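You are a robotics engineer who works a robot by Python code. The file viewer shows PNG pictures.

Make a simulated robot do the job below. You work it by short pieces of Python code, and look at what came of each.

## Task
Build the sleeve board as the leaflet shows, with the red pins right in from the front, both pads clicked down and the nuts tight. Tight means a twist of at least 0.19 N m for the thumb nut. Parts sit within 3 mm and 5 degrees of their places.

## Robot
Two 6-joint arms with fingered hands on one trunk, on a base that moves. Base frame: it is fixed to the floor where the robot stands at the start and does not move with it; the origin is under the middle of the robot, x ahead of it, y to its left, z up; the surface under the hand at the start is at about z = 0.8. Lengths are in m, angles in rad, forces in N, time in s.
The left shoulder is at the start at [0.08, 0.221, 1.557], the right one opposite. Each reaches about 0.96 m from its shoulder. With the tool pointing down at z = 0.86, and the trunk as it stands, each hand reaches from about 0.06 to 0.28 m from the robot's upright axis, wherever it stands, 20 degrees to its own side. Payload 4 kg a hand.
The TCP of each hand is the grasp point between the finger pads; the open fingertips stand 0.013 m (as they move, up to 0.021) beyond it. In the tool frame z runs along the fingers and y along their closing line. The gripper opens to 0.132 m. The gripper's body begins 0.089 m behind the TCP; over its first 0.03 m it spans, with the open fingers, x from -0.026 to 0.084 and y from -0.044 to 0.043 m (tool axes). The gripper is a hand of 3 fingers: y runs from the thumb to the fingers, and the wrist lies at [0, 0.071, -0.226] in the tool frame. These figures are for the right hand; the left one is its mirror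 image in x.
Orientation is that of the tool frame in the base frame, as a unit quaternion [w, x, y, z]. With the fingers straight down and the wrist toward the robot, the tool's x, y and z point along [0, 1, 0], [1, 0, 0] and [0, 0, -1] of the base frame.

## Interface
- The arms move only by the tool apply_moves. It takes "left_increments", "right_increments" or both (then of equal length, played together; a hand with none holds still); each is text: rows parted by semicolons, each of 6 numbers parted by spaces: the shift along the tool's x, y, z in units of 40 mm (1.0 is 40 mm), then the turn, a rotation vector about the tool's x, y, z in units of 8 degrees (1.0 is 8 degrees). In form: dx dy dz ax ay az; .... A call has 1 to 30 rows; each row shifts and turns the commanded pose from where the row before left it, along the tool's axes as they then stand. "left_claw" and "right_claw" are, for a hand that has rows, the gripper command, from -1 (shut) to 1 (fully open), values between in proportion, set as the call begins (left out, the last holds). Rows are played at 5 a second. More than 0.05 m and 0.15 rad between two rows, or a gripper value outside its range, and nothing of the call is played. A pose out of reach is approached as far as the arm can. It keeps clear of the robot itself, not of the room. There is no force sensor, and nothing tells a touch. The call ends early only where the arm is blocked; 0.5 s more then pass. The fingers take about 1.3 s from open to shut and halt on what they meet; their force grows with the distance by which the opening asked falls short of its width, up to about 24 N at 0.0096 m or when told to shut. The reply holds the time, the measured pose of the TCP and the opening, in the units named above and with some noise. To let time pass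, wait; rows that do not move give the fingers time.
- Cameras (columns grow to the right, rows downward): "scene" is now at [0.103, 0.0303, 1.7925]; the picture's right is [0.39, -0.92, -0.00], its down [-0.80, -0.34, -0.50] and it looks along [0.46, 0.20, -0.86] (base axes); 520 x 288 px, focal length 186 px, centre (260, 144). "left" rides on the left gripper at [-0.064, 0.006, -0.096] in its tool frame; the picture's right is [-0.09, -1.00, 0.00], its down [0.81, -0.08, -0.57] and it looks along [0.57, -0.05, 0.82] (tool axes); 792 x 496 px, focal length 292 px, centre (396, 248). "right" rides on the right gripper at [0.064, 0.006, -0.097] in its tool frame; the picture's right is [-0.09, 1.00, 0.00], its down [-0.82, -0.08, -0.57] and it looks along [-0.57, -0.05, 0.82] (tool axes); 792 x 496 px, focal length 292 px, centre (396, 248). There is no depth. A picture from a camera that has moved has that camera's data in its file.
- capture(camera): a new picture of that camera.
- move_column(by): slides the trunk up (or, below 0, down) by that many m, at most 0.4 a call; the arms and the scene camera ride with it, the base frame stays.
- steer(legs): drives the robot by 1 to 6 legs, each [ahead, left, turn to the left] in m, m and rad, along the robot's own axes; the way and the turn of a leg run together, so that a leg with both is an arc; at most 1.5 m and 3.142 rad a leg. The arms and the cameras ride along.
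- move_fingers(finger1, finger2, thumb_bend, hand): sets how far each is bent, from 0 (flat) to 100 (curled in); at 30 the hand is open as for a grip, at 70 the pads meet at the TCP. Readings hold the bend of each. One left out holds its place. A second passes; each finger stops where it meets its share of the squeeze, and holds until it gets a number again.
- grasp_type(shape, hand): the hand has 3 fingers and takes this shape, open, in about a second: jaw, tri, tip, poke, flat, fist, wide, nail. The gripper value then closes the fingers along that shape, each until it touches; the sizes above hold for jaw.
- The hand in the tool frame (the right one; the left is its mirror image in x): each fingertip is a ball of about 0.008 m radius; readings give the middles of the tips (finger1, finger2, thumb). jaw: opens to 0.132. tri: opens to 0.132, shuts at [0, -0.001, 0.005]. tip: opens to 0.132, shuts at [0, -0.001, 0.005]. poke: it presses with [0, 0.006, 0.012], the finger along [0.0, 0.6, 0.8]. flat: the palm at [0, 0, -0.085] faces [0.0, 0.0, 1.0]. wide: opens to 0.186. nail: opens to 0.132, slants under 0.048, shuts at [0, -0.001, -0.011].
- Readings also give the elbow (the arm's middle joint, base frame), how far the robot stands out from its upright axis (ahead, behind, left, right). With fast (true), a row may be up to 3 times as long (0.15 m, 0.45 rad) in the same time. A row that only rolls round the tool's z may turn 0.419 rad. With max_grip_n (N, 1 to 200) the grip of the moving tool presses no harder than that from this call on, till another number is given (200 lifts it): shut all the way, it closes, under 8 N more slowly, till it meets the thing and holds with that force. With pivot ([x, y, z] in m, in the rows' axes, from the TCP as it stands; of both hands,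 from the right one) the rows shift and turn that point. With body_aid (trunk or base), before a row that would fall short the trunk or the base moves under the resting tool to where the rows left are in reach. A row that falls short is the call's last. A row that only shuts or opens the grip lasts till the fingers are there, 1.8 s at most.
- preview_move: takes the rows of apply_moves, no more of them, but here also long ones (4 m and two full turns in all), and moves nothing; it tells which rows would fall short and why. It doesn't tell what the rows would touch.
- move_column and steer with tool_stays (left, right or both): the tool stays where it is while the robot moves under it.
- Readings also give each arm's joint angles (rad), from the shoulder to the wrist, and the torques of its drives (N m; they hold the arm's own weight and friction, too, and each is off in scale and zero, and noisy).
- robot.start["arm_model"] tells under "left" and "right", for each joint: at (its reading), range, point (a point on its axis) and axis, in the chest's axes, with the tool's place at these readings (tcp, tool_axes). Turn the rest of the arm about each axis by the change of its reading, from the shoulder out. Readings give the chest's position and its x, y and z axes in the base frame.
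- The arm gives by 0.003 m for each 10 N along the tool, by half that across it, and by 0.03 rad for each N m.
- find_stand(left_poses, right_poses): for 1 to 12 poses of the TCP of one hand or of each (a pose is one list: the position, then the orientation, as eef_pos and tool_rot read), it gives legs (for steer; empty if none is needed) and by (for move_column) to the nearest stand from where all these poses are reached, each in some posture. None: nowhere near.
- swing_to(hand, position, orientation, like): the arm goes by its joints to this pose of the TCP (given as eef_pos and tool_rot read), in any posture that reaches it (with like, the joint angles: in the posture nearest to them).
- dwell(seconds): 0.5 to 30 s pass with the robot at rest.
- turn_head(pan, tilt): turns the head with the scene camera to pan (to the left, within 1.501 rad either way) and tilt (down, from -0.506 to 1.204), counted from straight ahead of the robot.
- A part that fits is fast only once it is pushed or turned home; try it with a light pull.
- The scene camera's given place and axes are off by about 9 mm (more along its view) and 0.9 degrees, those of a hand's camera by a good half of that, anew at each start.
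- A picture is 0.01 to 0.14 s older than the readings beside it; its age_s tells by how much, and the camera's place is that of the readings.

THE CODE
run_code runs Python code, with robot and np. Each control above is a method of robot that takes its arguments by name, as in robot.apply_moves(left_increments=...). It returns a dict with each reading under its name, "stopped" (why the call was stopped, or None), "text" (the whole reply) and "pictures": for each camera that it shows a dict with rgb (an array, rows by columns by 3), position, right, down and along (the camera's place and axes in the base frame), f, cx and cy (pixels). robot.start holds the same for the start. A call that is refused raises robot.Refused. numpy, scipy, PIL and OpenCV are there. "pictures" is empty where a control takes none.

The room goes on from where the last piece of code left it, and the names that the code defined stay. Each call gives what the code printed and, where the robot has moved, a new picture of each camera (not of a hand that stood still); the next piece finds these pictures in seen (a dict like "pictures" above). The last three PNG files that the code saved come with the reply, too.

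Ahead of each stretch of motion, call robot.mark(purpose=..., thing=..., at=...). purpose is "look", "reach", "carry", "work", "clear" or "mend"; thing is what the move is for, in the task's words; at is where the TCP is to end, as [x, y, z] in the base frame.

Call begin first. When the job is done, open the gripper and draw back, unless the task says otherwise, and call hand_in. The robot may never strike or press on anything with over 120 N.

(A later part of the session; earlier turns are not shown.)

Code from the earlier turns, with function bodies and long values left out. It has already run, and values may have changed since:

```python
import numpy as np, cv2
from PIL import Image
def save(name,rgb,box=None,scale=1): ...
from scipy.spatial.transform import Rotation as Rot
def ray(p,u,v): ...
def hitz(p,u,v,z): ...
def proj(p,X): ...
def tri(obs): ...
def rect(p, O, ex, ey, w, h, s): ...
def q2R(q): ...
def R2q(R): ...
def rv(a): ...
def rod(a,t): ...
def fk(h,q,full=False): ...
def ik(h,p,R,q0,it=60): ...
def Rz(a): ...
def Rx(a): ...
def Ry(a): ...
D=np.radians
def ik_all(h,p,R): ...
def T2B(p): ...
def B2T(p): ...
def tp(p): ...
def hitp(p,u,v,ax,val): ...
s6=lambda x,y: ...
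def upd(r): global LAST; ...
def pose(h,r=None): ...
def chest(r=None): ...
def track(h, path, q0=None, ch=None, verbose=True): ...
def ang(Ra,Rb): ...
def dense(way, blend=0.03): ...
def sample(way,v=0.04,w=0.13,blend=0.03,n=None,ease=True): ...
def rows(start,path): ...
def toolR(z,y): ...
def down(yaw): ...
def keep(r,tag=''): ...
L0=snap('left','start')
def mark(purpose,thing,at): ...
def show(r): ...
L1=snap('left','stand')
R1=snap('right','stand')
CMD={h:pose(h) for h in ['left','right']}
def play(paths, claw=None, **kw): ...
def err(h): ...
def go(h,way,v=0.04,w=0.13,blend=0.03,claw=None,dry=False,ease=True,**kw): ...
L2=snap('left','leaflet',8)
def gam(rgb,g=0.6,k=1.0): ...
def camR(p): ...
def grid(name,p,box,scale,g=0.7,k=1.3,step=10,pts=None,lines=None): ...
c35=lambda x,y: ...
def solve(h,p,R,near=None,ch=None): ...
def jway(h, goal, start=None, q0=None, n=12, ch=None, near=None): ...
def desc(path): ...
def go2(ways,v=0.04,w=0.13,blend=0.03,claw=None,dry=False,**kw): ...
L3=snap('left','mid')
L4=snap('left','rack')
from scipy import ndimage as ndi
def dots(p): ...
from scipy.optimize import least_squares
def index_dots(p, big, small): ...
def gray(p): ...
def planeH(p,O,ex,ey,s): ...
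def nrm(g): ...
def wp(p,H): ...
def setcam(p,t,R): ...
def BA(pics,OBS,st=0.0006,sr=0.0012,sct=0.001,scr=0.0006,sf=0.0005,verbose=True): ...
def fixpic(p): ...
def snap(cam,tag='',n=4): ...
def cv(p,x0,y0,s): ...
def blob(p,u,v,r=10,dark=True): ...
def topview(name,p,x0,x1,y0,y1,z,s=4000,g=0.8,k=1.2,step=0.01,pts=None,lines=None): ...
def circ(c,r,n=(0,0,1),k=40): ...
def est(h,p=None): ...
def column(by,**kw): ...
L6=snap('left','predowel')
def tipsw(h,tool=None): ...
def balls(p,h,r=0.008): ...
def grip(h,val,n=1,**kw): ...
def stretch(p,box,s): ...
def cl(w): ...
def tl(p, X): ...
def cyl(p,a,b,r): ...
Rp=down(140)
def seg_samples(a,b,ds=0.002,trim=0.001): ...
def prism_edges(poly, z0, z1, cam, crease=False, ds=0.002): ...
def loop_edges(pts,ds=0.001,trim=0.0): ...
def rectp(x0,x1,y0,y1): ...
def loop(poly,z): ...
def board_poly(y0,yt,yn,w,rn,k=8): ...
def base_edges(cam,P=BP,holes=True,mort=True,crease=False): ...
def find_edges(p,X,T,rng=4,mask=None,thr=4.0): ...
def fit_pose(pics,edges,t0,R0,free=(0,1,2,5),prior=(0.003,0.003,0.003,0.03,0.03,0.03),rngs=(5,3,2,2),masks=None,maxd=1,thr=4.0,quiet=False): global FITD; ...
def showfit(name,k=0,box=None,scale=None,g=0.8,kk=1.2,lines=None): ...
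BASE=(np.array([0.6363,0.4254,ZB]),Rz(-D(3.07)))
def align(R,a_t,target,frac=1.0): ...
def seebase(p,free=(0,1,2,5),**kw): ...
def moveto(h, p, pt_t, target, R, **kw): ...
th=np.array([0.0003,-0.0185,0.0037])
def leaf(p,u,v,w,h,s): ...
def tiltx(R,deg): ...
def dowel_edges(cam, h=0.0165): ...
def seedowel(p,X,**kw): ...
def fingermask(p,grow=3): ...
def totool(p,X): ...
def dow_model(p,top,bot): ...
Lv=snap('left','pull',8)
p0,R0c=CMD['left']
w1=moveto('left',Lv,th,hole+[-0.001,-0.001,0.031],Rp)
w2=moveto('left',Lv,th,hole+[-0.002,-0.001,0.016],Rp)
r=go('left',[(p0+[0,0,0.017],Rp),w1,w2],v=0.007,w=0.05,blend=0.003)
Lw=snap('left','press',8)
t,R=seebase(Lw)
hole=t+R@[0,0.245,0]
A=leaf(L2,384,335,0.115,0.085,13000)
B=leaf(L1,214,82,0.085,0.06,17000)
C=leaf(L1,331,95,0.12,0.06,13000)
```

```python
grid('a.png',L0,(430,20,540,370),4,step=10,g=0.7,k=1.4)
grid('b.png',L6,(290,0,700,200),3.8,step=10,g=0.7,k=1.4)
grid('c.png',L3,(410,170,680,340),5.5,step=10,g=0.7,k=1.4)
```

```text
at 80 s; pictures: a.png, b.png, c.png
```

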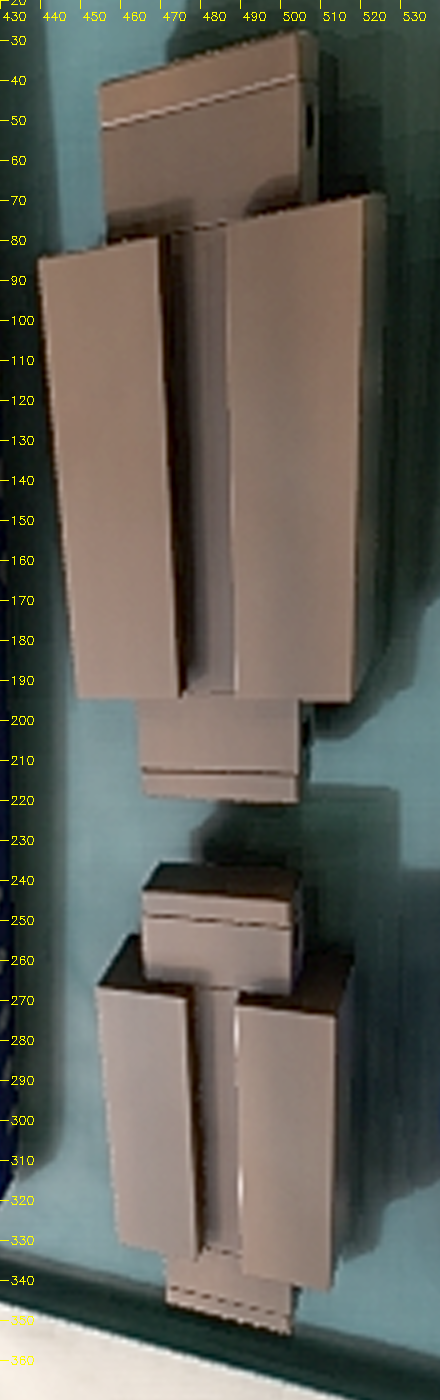

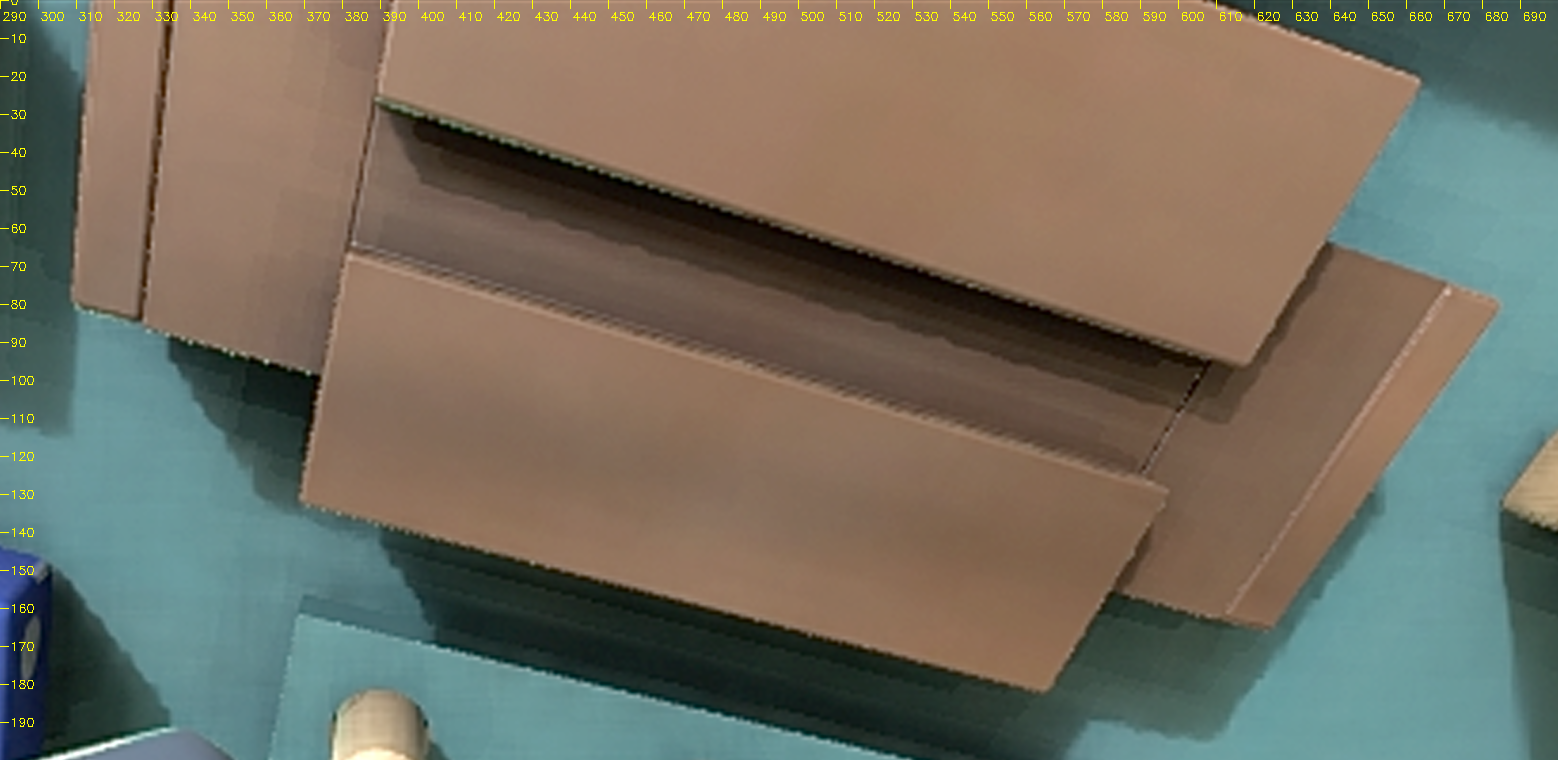

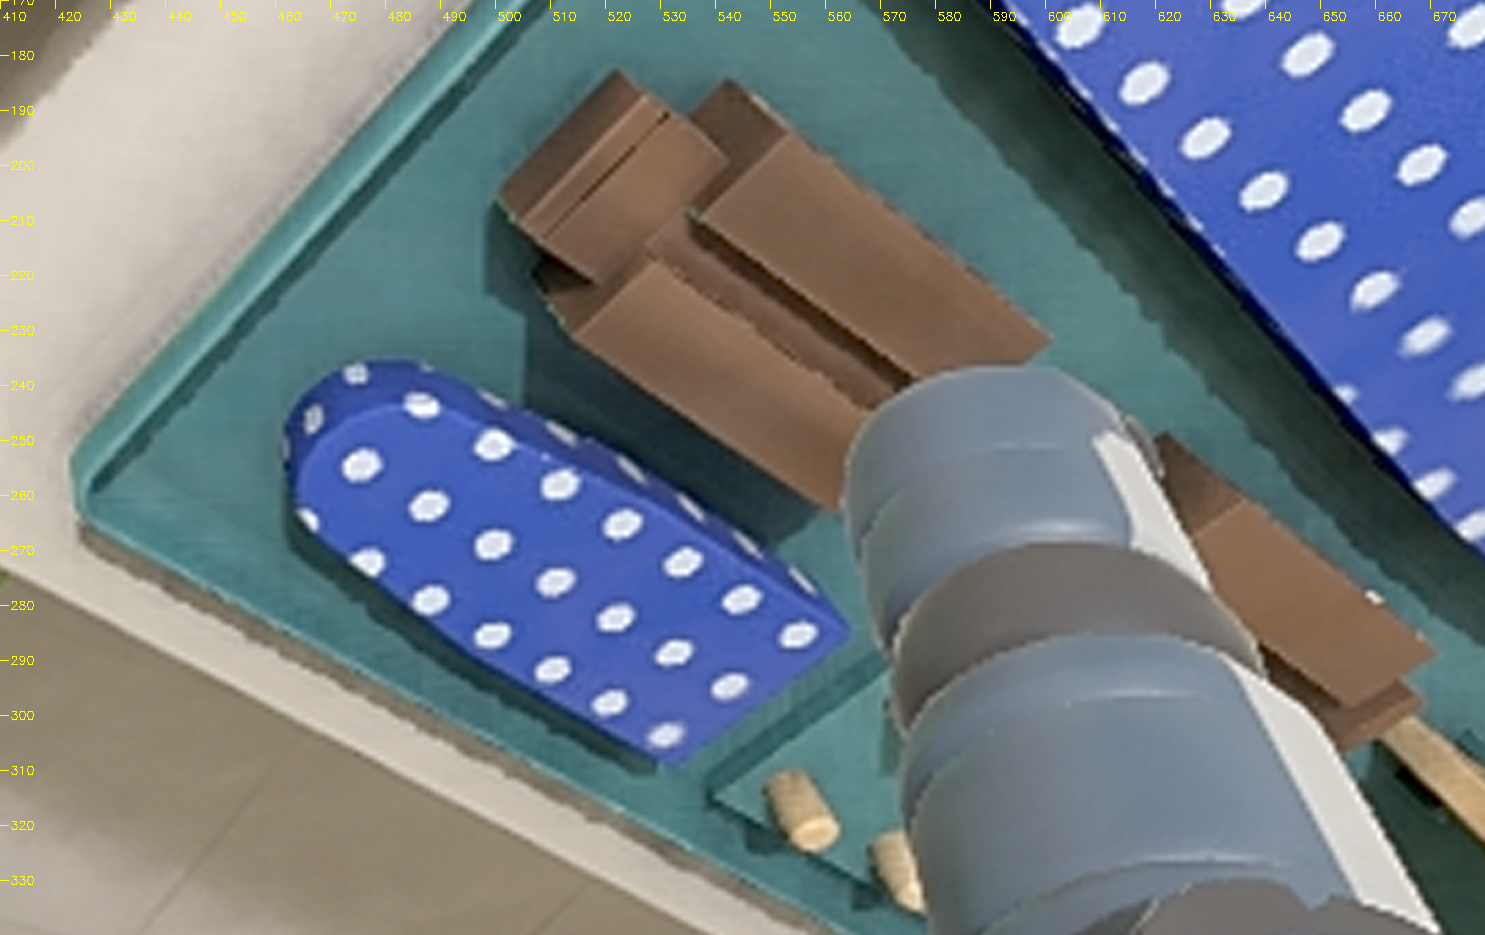

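```python
a=cv(L0,430,20,4);b=cv(L6,290,0,3.8);c=cv(L3,410,170,5.5);l4=cv(L4,150,0,2.5)
for n,o in dict(B_backR=[a(39,257),l4(949,74),b(1420,80)],B_frontR=[a(363,197),b(1047,692),l4(866,284)],B_frontL=[a(352,701),b(301,502),l4(611,211)],B_grooveFL=[a(238,700),b(347,253)],B_grooveBR=[a(158,238),b(1247,366)],
 B_tenR_back=[a(99,80),b(1499,302)],B_tenR_front=[a(299,31),b(1268,629)],B_tenL_front=[a(297,802),b(73,305)],B_tenR2_back=[a(102,126),b(1450,286)],
 A_backL=[a(117,1245),c(793,130)],A_frontL=[a(331,1288),c(574,335)],A_backR=[a(96,990),c(1052,341)],A_grooveL=[a(197,1262),c(696,217)]).items(): print(n,*tri(o))
for z in (0.804,):
    print('bottom corners',hitz(*a(384,195),z),hitz(*c(732,79),z),hitz(*a(351,955),z),hitz(*a(125,935),z))
# rim: outer top edge lines seen from two sides
for z in (0.812,0.816,0.82,0.824):
    print(z,'front rim',hitz(L4,300,170.6,z),hitz(L3,470,291,z),hitz(L0,700,170,z),hitz(R1,250,218,z))
topview('a.png',L0,0.50,0.62,0.0,0.30,0.82,s=5000,g=0.5);topview('b.png',L4,0.50,0.62,0.0,0.30,0.82,s=5000,g=0.5);topview('c.png',R1,0.50,0.62,0.0,0.30,0.82,s=5000,g=0.5)
```

```text
B_backR [ 0.6817 -0.0004  0.8305] [array([0.2, 0.4]), array([0.8, 0.1]), array([-0.7, -0.4])]
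B_frontR [ 0.6261 -0.0012  0.8317] [array([-0.2, -0.3]), array([-0.1,  0.5]), array([-0.2, -0.2])]
B_frontL [0.6246 0.0831 0.8318] [array([-0.4, -0.4]), array([-0.7,  0.4]), array([-0.1,  0.2])]
B_grooveFL [0.6463 0.0836 0.8312] [array([-0.4, -0.4]), array([-1. ,  0.8])]
B_grooveBR [ 0.6594 -0.0004  0.8316] [array([-0.2, -0. ]), array([-0.5,  0.4])]
B_tenR_back [ 0.6711 -0.0261  0.8237] [array([0., 0.]), array([ 0.1, -0.1])]
B_tenR_front [ 0.6376 -0.0259  0.8247] [array([-0.1, -0. ]), array([-0.2,  0.1])]
B_tenL_front [0.6352 0.108  0.8256] [array([-0.1, -0.2]), array([-0.4,  0.2])]
B_tenR2_back [ 0.6706 -0.0192  0.825 ] [array([-0.2, -0. ]), array([-0.4,  0.3])]
A_backL [0.6796 0.2429 0.8322] [array([-0.3, -0.1]), array([-0.3,  0.2])]
A_frontL [0.6237 0.2408 0.8304] [array([-0.3, -0.2]), array([-0.3,  0.2])]
A_backR [0.6802 0.1587 0.8322] [array([-0.1, -0. ]), array([-0.1,  0. ])]
A_grooveL [0.6571 0.2425 0.8314] [array([0.2, 0.1]), array([ 0.1, -0.1])]
bottom corners [ 0.6265 -0.001   0.804 ] [0.679  0.2413 0.804 ] [0.6259 0.1572 0.804 ] [0.6817 0.1591 0.804 ]
0.812 front rim [0.5286 0.1519 0.812 ] [0.5153 0.2022 0.812 ] [0.5203 0.0718 0.812 ] [0.5242 0.1899 0.812 ]
0.816 front rim [0.5304 0.151  0.816 ] [0.5176 0.2056 0.816 ] [0.5214 0.0707 0.816 ] [0.5266 0.192  0.816 ]
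0.82 front rim [0.5321 0.1501 0.82  ] [0.5199 0.2089 0.82  ] [0.5226 0.0695 0.82  ] [0.5291 0.1941 0.82  ]
0.824 front rim [0.5339 0.1492 0.824 ] [0.5222 0.2123 0.824 ] [0.5237 0.0684 0.824 ] [0.5315 0.1961 0.824 ]
at 80 s; pictures: a.png, b.png, c.png
```

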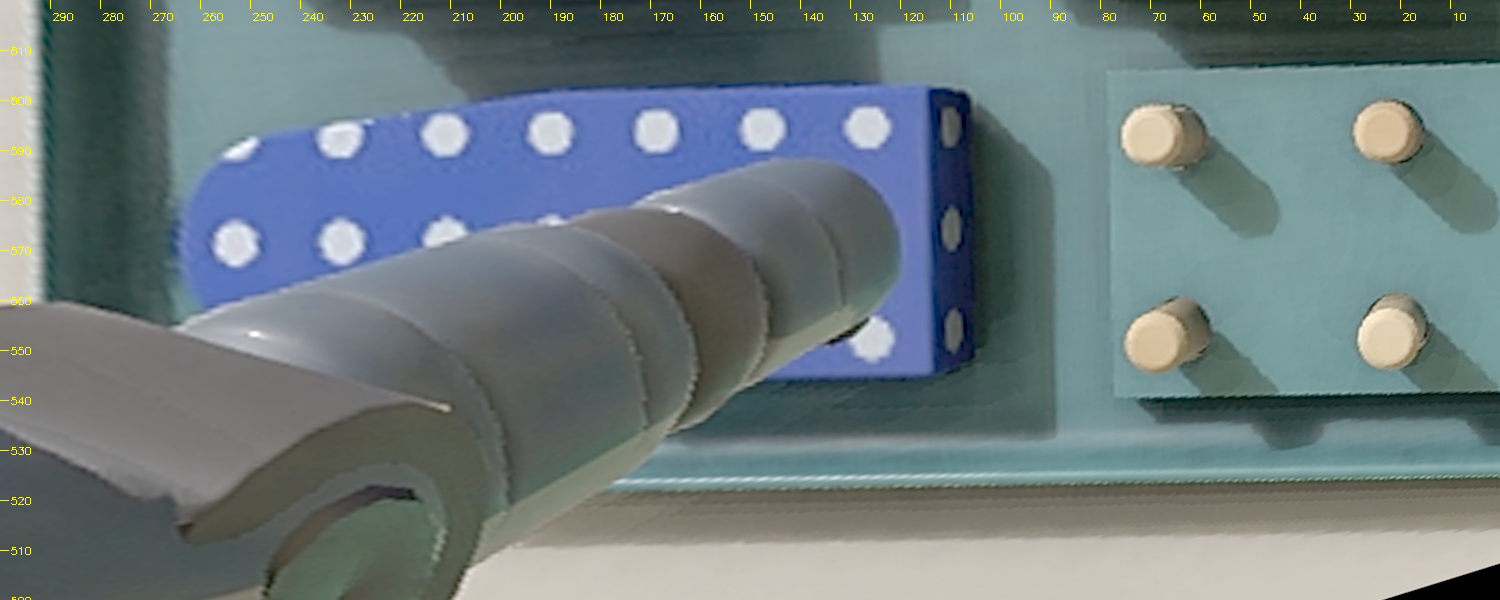

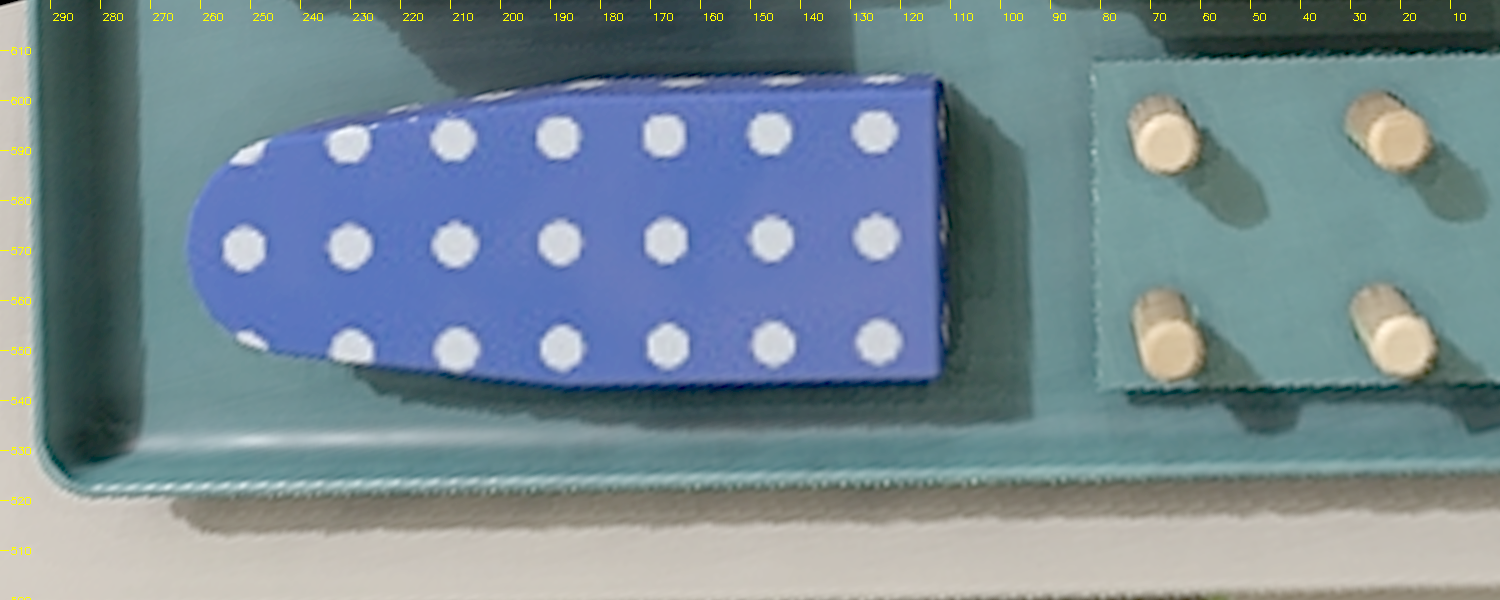

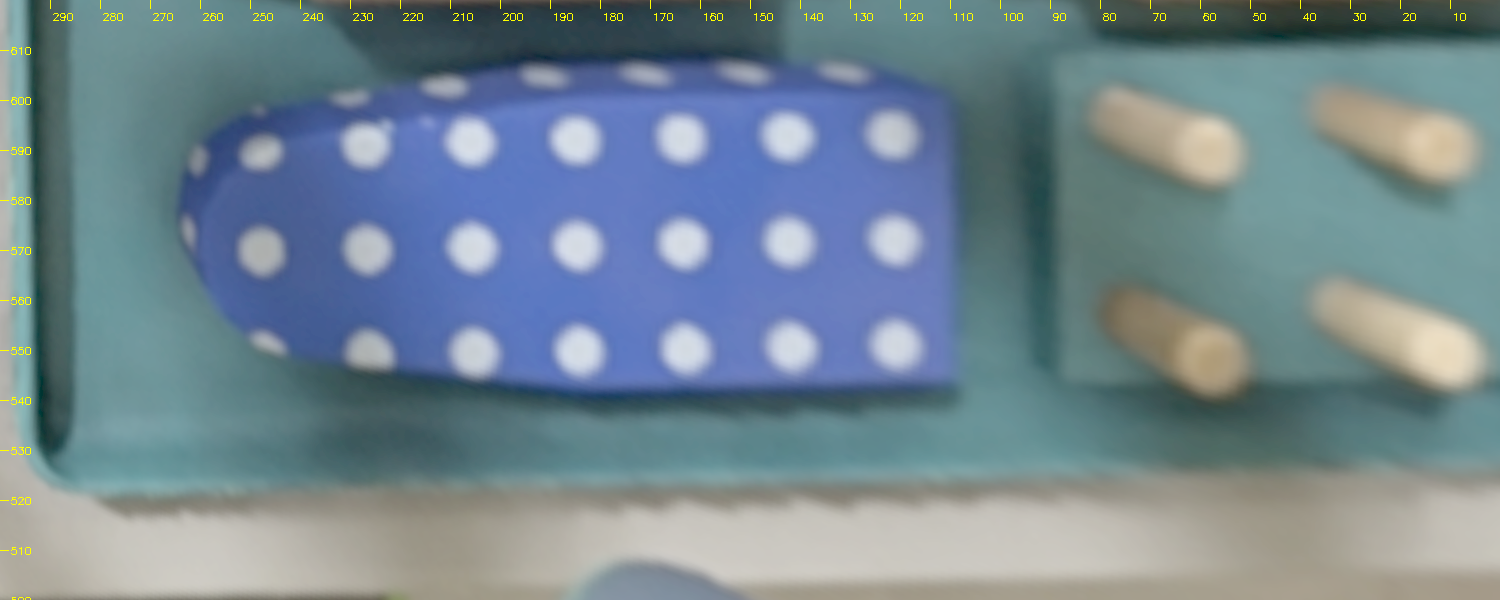

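```python
def feas(h,keys,n=8):
    # keys: list of (p,R,chest_pos); returns best (margin, q_start, q_end, maxjump)
    seq=[]
    for (p0,R0,c0),(p1,R1,c1) in zip(keys[:-1],keys[1:]):
        w=Rot.from_matrix(R0.T@R1).as_rotvec();k=max(2,int(max(np.linalg.norm((p1-c1)-(p0-c0))/0.05,np.linalg.norm(w)/0.15)))
        for t in np.arange(k)/k: seq.append((p0+(p1-p0)*t-(c0+(c1-c0)*t),R0@rv(w*t)))
    seq.append((keys[-1][0]-keys[-1][2],keys[-1][1]))
    sols=[[s for s in ik_all(h,p,R) if s[0][3]>0] for p,R in seq]
    if any(not s for s in sols): return (-9,None,None,0)
    best=(-9,None,None,0)
    for q,g in sols[0]:
        q0=q;mm=min(g,q[3]-0.35);mj=0
        for so in sols[1:]:
            qq,gg=min(so,key=lambda s:np.abs(s[0]-q).sum());mj=max(mj,np.abs(qq-q).max());q=qq;mm=min(mm,gg,q[3]-0.35)
        if mj>0.7: mm=min(mm,-1)
        if mm>best[0]: best=(mm,q0.round(2),q.round(2),round(mj,2))
    return best
def C(Y,zs,X=0.124): return np.array([X,Y,zs])
A_=np.array
def tiltY(phi,yaw=180): return Rz(D(yaw-180))@Rx(D(phi))@down(180)   # phi>0: tool points toward +Y
print('small pad, lengthwise')
for h in ['left','right']:
  for yaw in (90,-90):
    for zs in (1.42,1.49,1.56):
        s=''
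        for Y in np.arange(0.0,0.8,0.05):
            c=C(Y,zs);b=feas(h,[(A_([0.572,0.186,0.82]),down(yaw),c),(A_([0.572,0.186,0.90]),down(yaw),c),(A_([0.651,0.705,0.90]),down(yaw-3),c),(A_([0.651,0.705,0.855]),down(yaw-3),c)])
            s+='%5.2f '%b[0] if b[0]>-1 else '  .   '
        print(h,yaw,zs,s)
print('posts; Y from -0.1')
for h in ['right','left']:
  for nm,py,my,sg in (('A->left',0.20,0.595,1),('B->left',0.041,0.595,1),('A->right',0.20,0.425,-1),('B->right',0.041,0.425,-1)):
    for zs in (1.35,1.42,1.49):
        s=''
        for Y in np.arange(-0.1,0.7,0.05):
            c=C(Y,zs);y0=py+sg*0.02
            b=feas(h,[(A_([0.652,y0,0.826]),tiltY(-sg*32),c),(A_([0.652,y0,0.92]),tiltY(-sg*32),c),(A_([0.64,my,0.97]),tiltY(sg*58,177),c),(A_([0.64,my,0.905]),tiltY(sg*58,177),c)])
            s+='%5.2f%s'%(b[0],'n' if b[1][5]<0 else 'p') if b[0]>-1 else '  .   '
        print(h,nm,zs,s)
```

```text
small pad, lengthwise
left 90 1.42   .     .     .   -0.12 -0.11 -0.10 -0.08 -0.05 -0.01  0.04  0.11   .     .     .     .     .   
left 90 1.49   .     .     .     .    0.06  0.07  0.08  0.10  0.14  0.17   .     .     .     .     .     .   
left 90 1.56   .     .     .     .     .     .    0.22  0.23   .     .     .     .     .     .     .     .   
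left -90 1.42  0.01 -0.07 -0.13 -0.17 -0.20 -0.21 -0.20 -0.19   .     .     .     .     .     .     .     .   
left -90 1.49   .    0.09  0.03 -0.02 -0.04 -0.04 -0.03   .     .     .     .     .     .     .     .     .   
left -90 1.56   .     .     .    0.16  0.14   .     .     .     .     .     .     .     .     .     .     .   
right 90 1.42   .     .     .     .     .     .     .     .     .     .     .     .   -0.12 -0.11 -0.10 -0.08 
right 90 1.49   .     .     .     .     .     .     .     .     .     .     .     .     .    0.06  0.07  0.08 
right 90 1.56   .     .     .     .     .     .     .     .     .     .     .     .     .     .     .    0.27 
right -90 1.42   .     .     .     .     .     .     .     .     .   -0.01 -0.08 -0.14 -0.18 -0.21 -0.21 -0.20 
right -90 1.49   .     .     .     .     .     .     .     .     .     .    0.07  0.02 -0.02 -0.04 -0.04 -0.03 
right -90 1.56   .     .     .     .     .     .     .     .     .     .     .     .    0.15  0.14   .     .   
posts; Y from -0.1
right A->left 1.35   .     .     .     .    0.03n 0.32n 0.23n 0.15n 0.07n-0.01n-0.09n  .     .     .     .     .   
right A->left 1.42   .     .     .     .     .     .    0.37n 0.29n 0.21n 0.12n 0.04n-0.06n  .     .     .     .   
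right A->left 1.49   .     .     .     .     .     .     .    0.34n 0.35n 0.27n 0.17n 0.07n-0.04n  .     .     .   
right B->left 1.35   .     .     .     .    0.03n 0.06n-0.02n-0.11n-0.27p  .     .     .     .     .     .   -0.27p
right B->left 1.42   .     .     .     .     .     .    0.11n 0.02n-0.08n  .     .     .     .     .     .   -0.27p
right B->left 1.49   .     .     .     .     .     .     .    0.16n 0.05n-0.06n  .     .     .     .     .   -0.26p
right A->right 1.35   .     .     .     .     .     .     .     .     .     .     .     .     .     .     .     .   
right A->right 1.42   .     .     .     .     .     .     .     .     .     .     .     .     .     .     .     .   
right A->right 1.49   .     .     .     .     .     .     .     .     .     .     .     .     .     .     .     .   
right B->right 1.35   .     .     .     .     .     .     .     .     .     .     .     .     .     .     .     .   
right B->right 1.42   .     .     .     .     .     .     .     .     .     .     .     .     .     .     .     .   
right B->right 1.49   .     .     .     .     .     .     .     .     .     .     .     .     .     .     .     .   
left A->left 1.35  0.00n-0.08n  .     .     .     .     .     .     .     .   -0.22p-0.15p-0.09p-0.02p 0.04p  .   
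left A->left 1.42  0.14n 0.05n-0.04n  .     .     .     .     .     .     .   -0.08n-0.02n 0.04n 0.11n  .     .   
left A->left 1.49  0.28n 0.19n 0.09n-0.02n  .     .     .   -0.10n-0.02n 0.04n 0.10n 0.16n 0.07n  .     .     .   
left B->left 1.35   .     .     .     .     .     .     .   -0.21p-0.14p-0.07p-0.01p 0.05p  .     .     .     .   
left B->left 1.42   .     .     .     .     .     .     .   -0.20p-0.12p-0.05p 0.03p  .     .     .     .     .   
left B->left 1.49 -0.04n  .     .     .     .     .     .   -0.10n-0.02n  .     .     .     .     .     .     .   
left A->right 1.35   .     .     .     .     .     .     .     .   -0.09n-0.01n  .     .     .     .     .     .   
left A->right 1.42   .     .     .     .     .     .     .     .     .     .     .     .     .     .     .     .   
left A->right 1.49   .     .     .     .     .     .     .     .     .     .     .     .     .     .     .     .   
left B->right 1.35   .     .     .     .     .     .     .     .     .     .     .     .     .     .     .     .   
left B->right 1.42   .     .     .     .     .     .     .     .     .     .     .     .     .     .     .     .   
left B->right 1.49   .     .     .     .     .     .     .     .     .     .     .     .     .     .     .     .
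at 80 s; pictures: none, as the robot has not moved
```

```python
Ys=np.arange(-0.3,0.95,0.1)
for h in ['right','left']:
  for nm,py,my,sg in (('A->right',0.20,0.425,-1),):
    for zs in (1.40,1.49):
      print(h,nm,zs,' place Y:',Ys.round(1))
      for Y1 in Ys:
        s=''
        for Y2 in Ys:
            c=C(Y1,zs);c2=C(Y2,zs);y0=py+sg*0.02
            b=feas(h,[(A_([0.652,y0,0.826]),tiltY(-sg*32),c),(A_([0.652,y0,0.92]),tiltY(-sg*32),c),(A_([0.64,my,0.97]),tiltY(sg*58,177),c2),(A_([0.64,my,0.905]),tiltY(sg*58,177),c2)])
            s+='%5.2f%s'%(b[0],'n' if b[1][5]<0 else 'p') if b[0]>-0.1 else '  .   '
        if s.strip(' .'): print('%5.1f'%Y1,s)
```

```text
right A->right 1.4  place Y: [-0.3 -0.2 -0.1  0.   0.1  0.2  0.3  0.4  0.5  0.6  0.7  0.8  0.9]
 -0.1   .     .     .     .     .     .     .    0.25n 0.07n-0.05n-0.07p-0.07p-0.07p
  0.0   .     .     .     .     .     .     .    0.25n 0.07n-0.05n  .     .     .   
  0.1   .     .     .     .     .     .     .    0.25n 0.07n-0.05n  .     .     .   
  0.2   .     .     .     .     .     .     .    0.16n 0.07n-0.05n  .     .     .   
  0.4   .     .     .     .     .     .     .     .     .     .     .     .   -0.08n
  0.5   .     .     .     .     .     .     .     .     .     .     .     .    0.05n
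  0.6   .     .     .     .     .     .     .     .     .     .     .     .    0.05n
  0.7   .     .     .     .     .     .     .     .     .     .     .     .    0.05n
right A->right 1.49  place Y: [-0.3 -0.2 -0.1  0.   0.1  0.2  0.3  0.4  0.5  0.6  0.7  0.8  0.9]
 -0.1   .     .     .     .     .     .     .     .    0.04n 0.04n 0.04n-0.00p-0.01p
  0.0   .     .     .     .     .     .     .     .    0.32n 0.18n 0.06n-0.07n  .   
  0.1   .     .     .     .     .     .     .     .    0.32n 0.18n 0.06n-0.07n  .   
  0.2   .     .     .     .     .     .     .     .   -0.01n-0.01n-0.01n-0.09n  .   
left A->right 1.4  place Y: [-0.3 -0.2 -0.1  0.   0.1  0.2  0.3  0.4  0.5  0.6  0.7  0.8  0.9]
 -0.3   .     .     .    0.17n 0.02n  .     .     .     .     .     .     .     .   
 -0.2   .     .     .    0.03n 0.02n  .     .     .     .     .     .     .     .   
  0.0   .     .     .     .     .     .     .   -0.06n-0.01n-0.01n-0.01n-0.01n  .   
  0.1   .     .     .     .     .     .     .   -0.06n 0.14n 0.16n 0.16n 0.16n  .   
  0.2   .     .     .     .     .     .     .   -0.06n 0.14n 0.33n 0.33n 0.33n  .   
  0.3   .     .     .     .     .     .     .   -0.06n 0.14n 0.22n 0.22n 0.22n  .   
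left A->right 1.49  place Y: [-0.3 -0.2 -0.1  0.   0.1  0.2  0.3  0.4  0.5  0.6  0.7  0.8  0.9]
 -0.3   .     .     .     .    0.22n 0.13n 0.01n  .     .     .     .     .     .   
 -0.1   .     .     .     .     .     .     .     .     .   -0.05n-0.05n  .     .   
  0.0   .     .     .     .     .     .     .     .     .   -0.00n 0.17n  .     .   
  0.1   .     .     .     .     .     .     .     .     .   -0.00n 0.19n  .     .   
  0.2   .     .     .     .     .     .     .     .     .   -0.00n 0.19n  .     .
at 80 s; pictures: none, as the robot has not moved
```

```python
SP=(np.array([0.5715+0.0625*np.sin(0.0183),0.2489-0.0625,0.8238]),Rz(0.0183))   # top centre of the small pad
Rg=down(90+np.degrees(0.0183))
p0=CMD['left'][0]
mark('clear','dowel',[0.64,0.67,0.92])
r=go('left',[(np.array([p0[0],p0[1],0.885]),Rp),(np.array([0.635,0.64,0.925]),down(130))],v=0.025,blend=0.012,max_grip_n=200)
Lx=snap('left','two dowels',6)
r=upd(robot.grasp_type(shape='wide',hand='left'));print(r['left_fingertips'],r['left_bend'],r['left_grip_width'])
g=SP[0]+SP[1]@[0,-0.0015,0]
mark('reach','small pad',g)
r=go('left',[(np.array([0.585,0.30,0.925]),down(105)),(g+[0,0,0.045],Rg)],v=0.045,blend=0.04,claw=2*0.166/0.186-1);print(r['left_fingertips'],r['left_bend'])
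Ly=snap('left','above pad',6)
```

```text
left n 5 unreach 0 min margin 0.39 max jump 0.07 end [ 0.58  0.24  0.    1.48  0.7  -1.61  1.75]
left at [0.6333 0.6392 0.9258] meas-cmd mm [-1.7 -0.8  0.8] deg [-0.07  0.34  0.11] w 0.0188 q [0.585, 0.227, 0.0, 1.513, 0.691, -1.63, 1.77]
[[-0.0119, 0.0965, -0.008], [0.0123, 0.0961, -0.0082], [0.0001, -0.0995, -0.0122]] [9.0, 9.0, 21.0] 0.1829
left n 13 unreach 0 min margin 0.39 max jump 0.11 end [-0.45  0.09  0.    1.52  0.64 -1.3   1.96]
left at [0.5689 0.1849 0.8707] meas-cmd mm [-3.8 -0.   1.9] deg [ 0.1  -0.13  0.05] w 0.1669 q [-0.456, 0.07, 0.0, 1.548, 0.634, -1.307, 1.972]
[[-0.0121, 0.0913, -0.0063], [0.0126, 0.0911, -0.0065], [-0.0008, -0.0919, -0.0069]] [14.0, 14.0, 32.0]
at 86 s; pictures: scene, left
```

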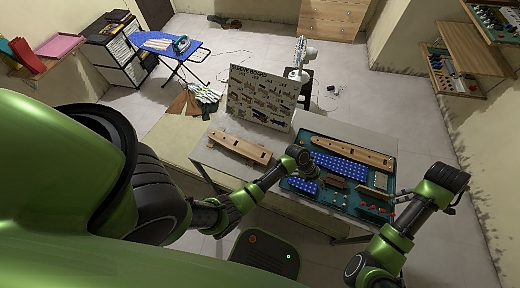

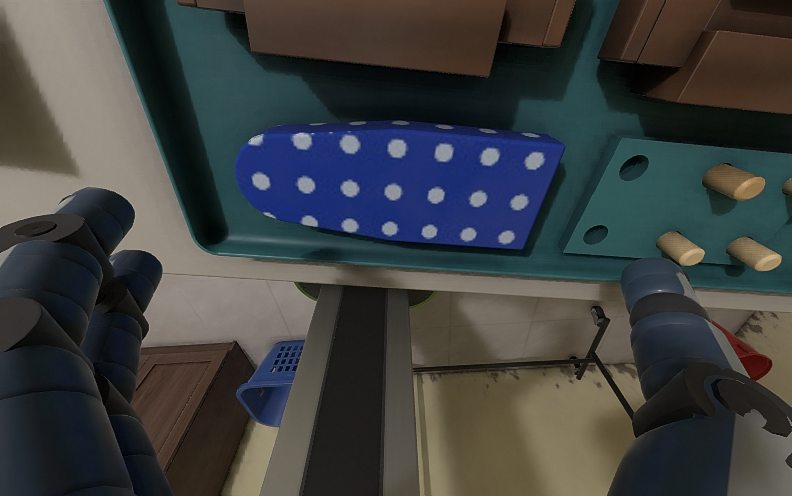

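```python
SPC=0.25/12
def pad_pose(p,t0,R0,ni,free=(0,1,2,3,4,5),prior=(0.01,0.01,0.01,0.1,0.1,0.1),tol=0.007,quiet=False):
    d=dots(p);L=[];uv=[]
    o=R0.T@(p['position']-t0)
    for u,v,a in d:
        dd=R0.T@ray(p,u,v)[1];X=o-dd*o[2]/dd[2];ij=(X[:2]/SPC).round()
        if np.linalg.norm(X[:2]-ij*SPC)<tol and abs(ij[1])<=ni and abs(ij[0])<=(1 if ni==3 else 2): L.append([*(ij*SPC),0]);uv.append([u,v])
    L=np.array(L);uv=np.array(uv);free=list(free);pr=np.array(prior)
    def tr(y):
        x=np.zeros(6);x[free]=y;return t0+x[:3],rv(x[3:])@R0
    def res(y):
        t,R=tr(y);return np.r_[((proj(p,t+L@R.T)-uv)/0.2).ravel(),y/pr[free]]
    s=least_squares(res,np.zeros(len(free)),loss='soft_l1',x_scale=0.001);s=least_squares(res,s.x,loss='cauchy',x_scale=0.001)
    t,R=tr(s.x);e=np.linalg.norm(proj(p,t+L@R.T)-uv,axis=1)
    if not quiet: print('pad n',len(L),'med',np.median(e).round(2),'t',t,'rot deg',np.degrees(Rot.from_matrix(R).as_rotvec()).round(2))
    return t,R
t,R=pad_pose(Ly,*SP,3)
g=t+R@[0,-0.0017,0];g[2]=t[2]-0.0093-0.001
w=moveto('left',Ly,[0,0,0],g,Rg)
mark('reach','small pad',g)
r=go('left',[(w[0]+[0,0,0.03],w[1]),w],v=0.012,blend=0.005,claw=2*0.158/0.186-1);print(r['left_fingertips'],r['left_joint torques'])
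Lz=snap('left','at pad',6);t,R=pad_pose(Lz,*SP,3);print('tips in pad frame',((tipsw('left',Lz['tool'])-t)@R*1e3).round(1))
```

```text
pad n 17 med 0.08 t [0.572  0.1862 0.8243] rot deg [ 0.03 -0.25  1.03]
left n 7 unreach 0 min margin 0.71 max jump 0.05 end [-0.44  0.12  0.    1.31  0.68 -1.17  1.84]
left at [0.5741 0.185  0.8143] meas-cmd mm [-1.6  0.7  2.1] deg [ 0.05  0.19 -0.19] w 0.1565 q [-0.452, 0.11, 0.0, 1.333, 0.674, -1.178, 1.854]
[[-0.0113, 0.0868, -0.0031], [0.0123, 0.087, -0.0034], [-0.0005, -0.0882, -0.0038]] [-0.52, 13.16, -1.52, 6.58, 0.31, 0.1, 0.0]
pad n 18 med 0.12 t [0.5726 0.1873 0.8241] rot deg [ 0.06 -0.04  1.04]
tips in pad frame [[ 13.6  84.   -6.8]
 [-10.   84.4  -6.4]
 [  1.7 -90.9  -6. ]]
at 88 s; pictures: scene, left
```

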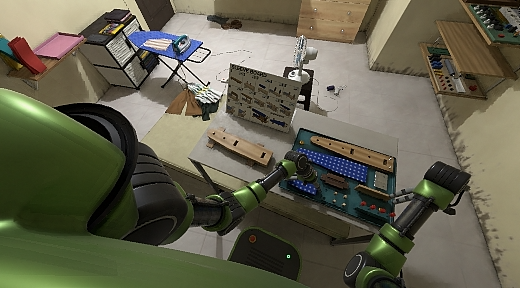

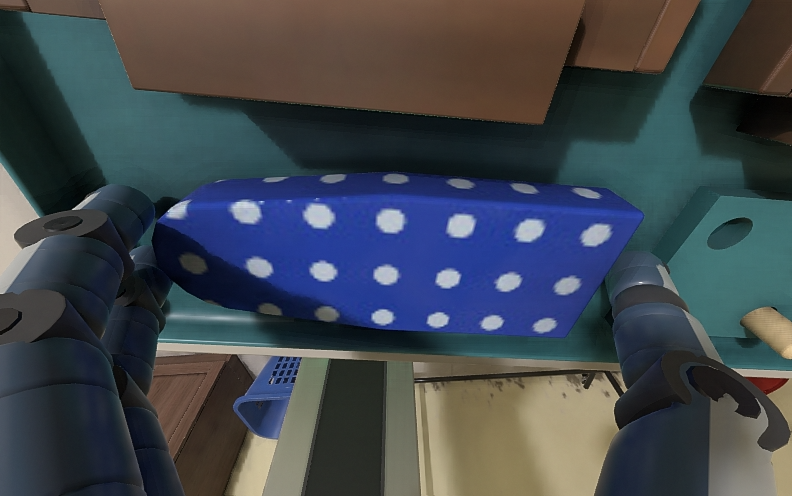

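```python
w=(CMD['left'][0]+[-0.0015,0.0018,0],CMD['left'][1])
r=play({'left':[w]*7},{'left':-1},max_grip_n=18);err('left');print(r['left_fingertips'],r['left_joint torques'])
La=snap('left','pad gripped',6);t,R=pad_pose(La,*SP,3);print('tips in pad frame',((tipsw('left',La['tool'])-t)@R*1e3).round(1))
```

```text
left at [0.5719 0.185  0.8156] meas-cmd mm [-2.2 -1.   3.4] deg [-0.22 -0.12 -0.3 ] w 0.1479 q [-0.449, 0.103, 0.0, 1.346, 0.677, -1.182, 1.852]
[[-0.0117, 0.0817, 0.0], [0.012, 0.0822, 0.0004], [-0.0007, -0.0822, -0.0002]] [-0.78, 10.81, -1.54, 4.94, -0.2, -0.19, 0.09]
pad n 18 med 0.13 t [0.5711 0.1869 0.8235] rot deg [ 0.06 -0.    0.93]
tips in pad frame [[ 13.2  79.9  -8.4]
 [-10.5  80.5  -8.8]
 [  1.5 -84.   -7.3]]
at 89 s; pictures: scene, left
```

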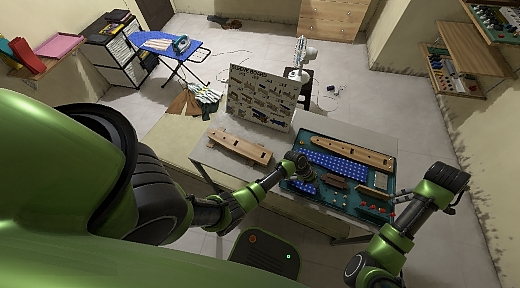

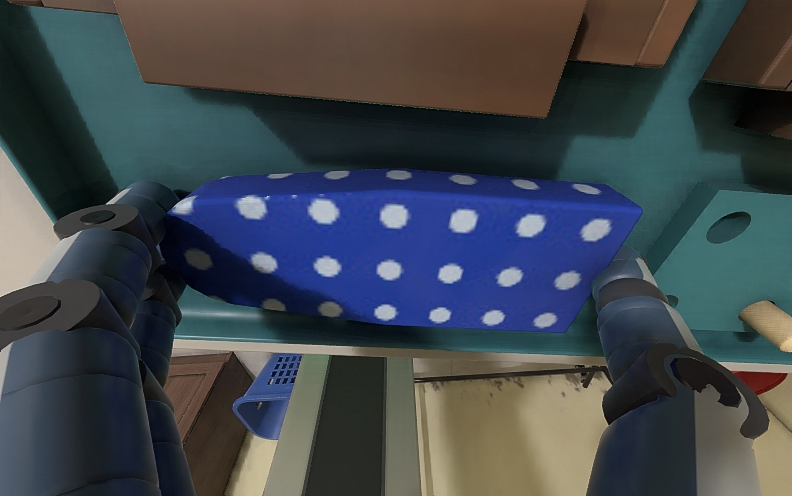

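```python
def inhand(p,t,R): tt,RR=p['tool'];return RR.T@(t-tt),RR.T@R
def fromhand(p,G): tt,RR=p['tool'];return tt+RR@G[0],RR@G[1]
def toolfor(G,t,R): RR=R@G[1].T;return t-RR@G[0],RR
G=inhand(La,t,R)
padT=(BASE[0]+BASE[1]@[0,0.280,0.020],BASE[1])
w=toolfor(G,padT[0]+[0,0,0.016+0.018],padT[1]);p0,R0c=CMD['left']
mark('carry','small pad',w[0]-[0,0,0.034])
r=go('left',[(p0+[0,0,0.03],R0c),(p0+[0.005,0.03,0.085],R0c),(w[0]+[-0.01,-0.08,0.015],w[1]),w],v=0.04,blend=0.02);print(r['left_fingertips'],r['left_joint torques'])
Lb=snap('left','pad above',8);tp_,Rp_=pad_pose(Lb,*fromhand(Lb,G),3);G=inhand(Lb,tp_,Rp_)
def bluemask(p,grow=4):
    im=p['rgb'].astype(float);m=(im[...,2]>im[...,0]*1.8+8)&(im[...,2]>im[...,1]*1.5+5)
    return ndi.binary_dilation(ndi.binary_fill_holes(ndi.binary_closing(m,iterations=6)),iterations=grow)
def seebase(p,free=(0,1,2,5),mask=None,**kw):
    m=fingermask(p)|bluemask(p)
    if mask is not None: m|=mask
    return fit_pose([p],lambda c:base_edges(c,**kw),*BASE,free=free,maxd=0.45,prior=(0.003,0.003,0.0006,1,1,0.01),masks=[m])
t,R=seebase(Lb,holes=False);showfit('a.png');print('pad in base',(R.T@(tp_-t)*1e3).round(1),np.degrees(Rot.from_matrix(R.T@Rp_).as_rotvec()).round(2))
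```

```text
left n 17 unreach 0 min margin 0.06 max jump 0.14 end [ 0.64  0.59  0.    0.83  0.55 -1.87  0.92]
left at [0.6523 0.703  0.886 ] meas-cmd mm [-0.1 -0.2  0.2] deg [ 0.22  0.13 -0.09] w 0.0045 q [0.637, 0.56, 0.0, 0.885, 0.548, -1.894, 0.932]
[[-0.012, 0.0129, 0.0056], [0.0122, 0.0115, 0.0045], [-0.0004, -0.0105, 0.0034]] [-1.07, 20.3, -1.54, 6.33, 0.32, -0.53, 0.07]
Traceback (most recent call last):
  File "code69", line 10, in <module>
    Lb=snap('left','pad above',8);tp_,Rp_=pad_pose(Lb,*fromhand(Lb,G),3);G=inhand(Lb,tp_,Rp_)
                                          ~~~~~~~~^^^^^^^^^^^^^^^^^^^^^^
  File "code67", line 14, in pad_pose
    s=least_squares(res,np.zeros(len(free)),loss='soft_l1',x_scale=0.001);s=least_squares(res,s.x,loss='cauchy',x_scale=0.001)
  File "code67", line 13, in res
    t,R=tr(y);return np.r_[((proj(p,t+L@R.T)-uv)/0.2).ravel(),y/pr[free]]
                                      ~^~~~
ValueError: matmul: Input operand 1 has a mismatch in its core dimension 0, with gufunc signature (n?,k),(k,m?)->(n?,m?) (size 3 is different from 0)
at 94 s; pictures: scene, left
```

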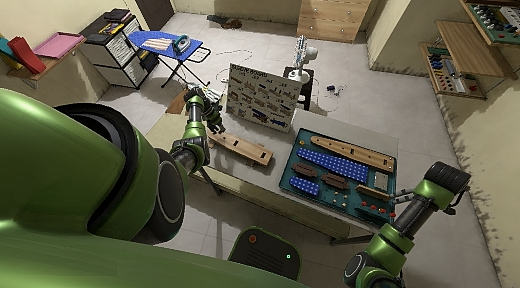

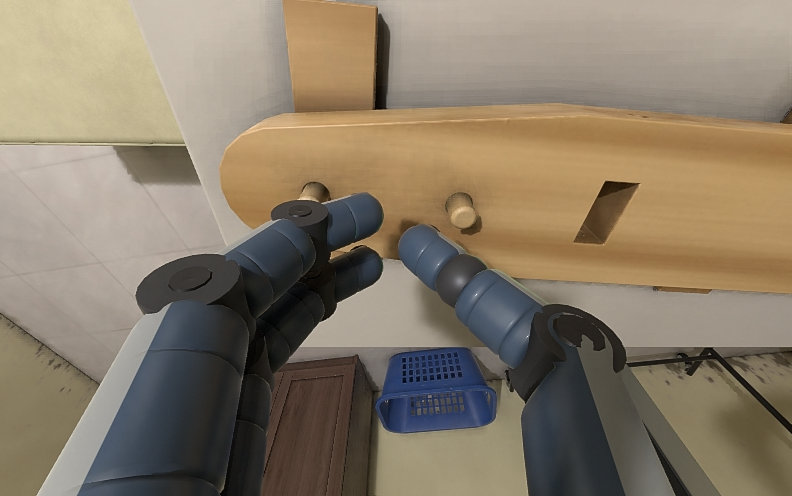

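```python
Rr=snap('right','check',8);t,R=pad_pose(Rr,*SP,3,free=(0,1,5));print(SP)
grid('a.png',Rr,(520,110,792,300),5,step=20,g=0.7,k=1.3)
grid('b.png',La,(40,150,260,330),5,step=20,g=0.5,k=2,lines=balls(La,'left') and [proj(La,circ(c,0.008,c-La['position'])) for c in tl(La,[[-0.0117,0.0817,0.0],[0.012,0.0822,0.0004],[-0.0007,-0.0822,-0.0002]])])
grid('c.png',La,(540,180,760,380),5,step=20,g=0.5,k=2,lines=[proj(La,circ(c,0.008,c-La['position'])) for c in tl(La,[[-0.0117,0.0817,0.0],[0.012,0.0822,0.0004],[-0.0007,-0.0822,-0.0002]])])
```

```text
Traceback (most recent call last):
  File "code70", line 2, in <module>
    Rr=snap('right','check',8);t,R=pad_pose(Rr,*SP,3,free=(0,1,5));print(SP)
                                   ~~~~~~~~^^^^^^^^^^^^^^^^^^^^^^^
  File "code67", line 14, in pad_pose
    s=least_squares(res,np.zeros(len(free)),loss='soft_l1',x_scale=0.001);s=least_squares(res,s.x,loss='cauchy',x_scale=0.001)
  File "code67", line 13, in res
    t,R=tr(y);return np.r_[((proj(p,t+L@R.T)-uv)/0.2).ravel(),y/pr[free]]
                                      ~^~~~
ValueError: matmul: Input operand 1 has a mismatch in its core dimension 0, with gufunc signature (n?,k),(k,m?)->(n?,m?) (size 3 is different from 0)
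at 94 s; pictures: none, as the robot has not moved
```

```python
grid('a.png',Rr,(520,110,792,300),5,step=20,g=0.7,k=1.3)
for u,v,a in dots(Rr):
    X=hitz(Rr,u,v,0.8238)
    if X[0]<0.65: print(X,((X-SP[0])@SP[1]/SPC).round(2))
bl=[proj(La,circ(c,0.008,c-La['position'])) for c in tl(La,[[-0.0117,0.0817,0.0],[0.012,0.0822,0.0004],[-0.0007,-0.0822,-0.0002]])]
grid('b.png',La,(40,150,260,330),5,step=20,g=0.5,k=2,lines=bl)
grid('c.png',La,(540,180,760,380),5,step=20,g=0.5,k=2,lines=bl)
```

```text
[0.5519 0.0943 0.8238] [-1.08 -4.4   0.  ]
[0.5516 0.1156 0.8238] [-1.07 -3.38  0.  ]
[0.5514 0.1364 0.8238] [-1.06 -2.38  0.  ]
[0.5722 0.0943 0.8238] [-0.1  -4.42  0.  ]
[0.5723 0.1158 0.8238] [-0.08 -3.39  0.  ]
[0.5513 0.1574 0.8238] [-1.05 -1.37  0.  ]
[0.5511 0.1782 0.8238] [-1.04 -0.38  0.  ]
[0.5721 0.1365 0.8238] [-0.07 -2.39  0.  ]
[0.572  0.1575 0.8238] [-0.06 -1.38  0.  ]
[0.5719 0.1784 0.8238] [-0.04 -0.39  0.  ]
[0.593  0.1367 0.8238] [ 0.94 -2.4   0.  ]
[0.5717 0.1992 0.8238] [-0.04  0.61  0.  ]
[0.5929 0.1577 0.8238] [ 0.95 -1.4   0.  ]
[0.5716 0.22   0.8238] [-0.02  1.61  0.  ]
[0.5928 0.1785 0.8238] [ 0.96 -0.4   0.  ]
[0.5715 0.2409 0.8238] [-0.01  2.61  0.  ]
at 94 s; pictures: a.png, b.png, c.png
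```

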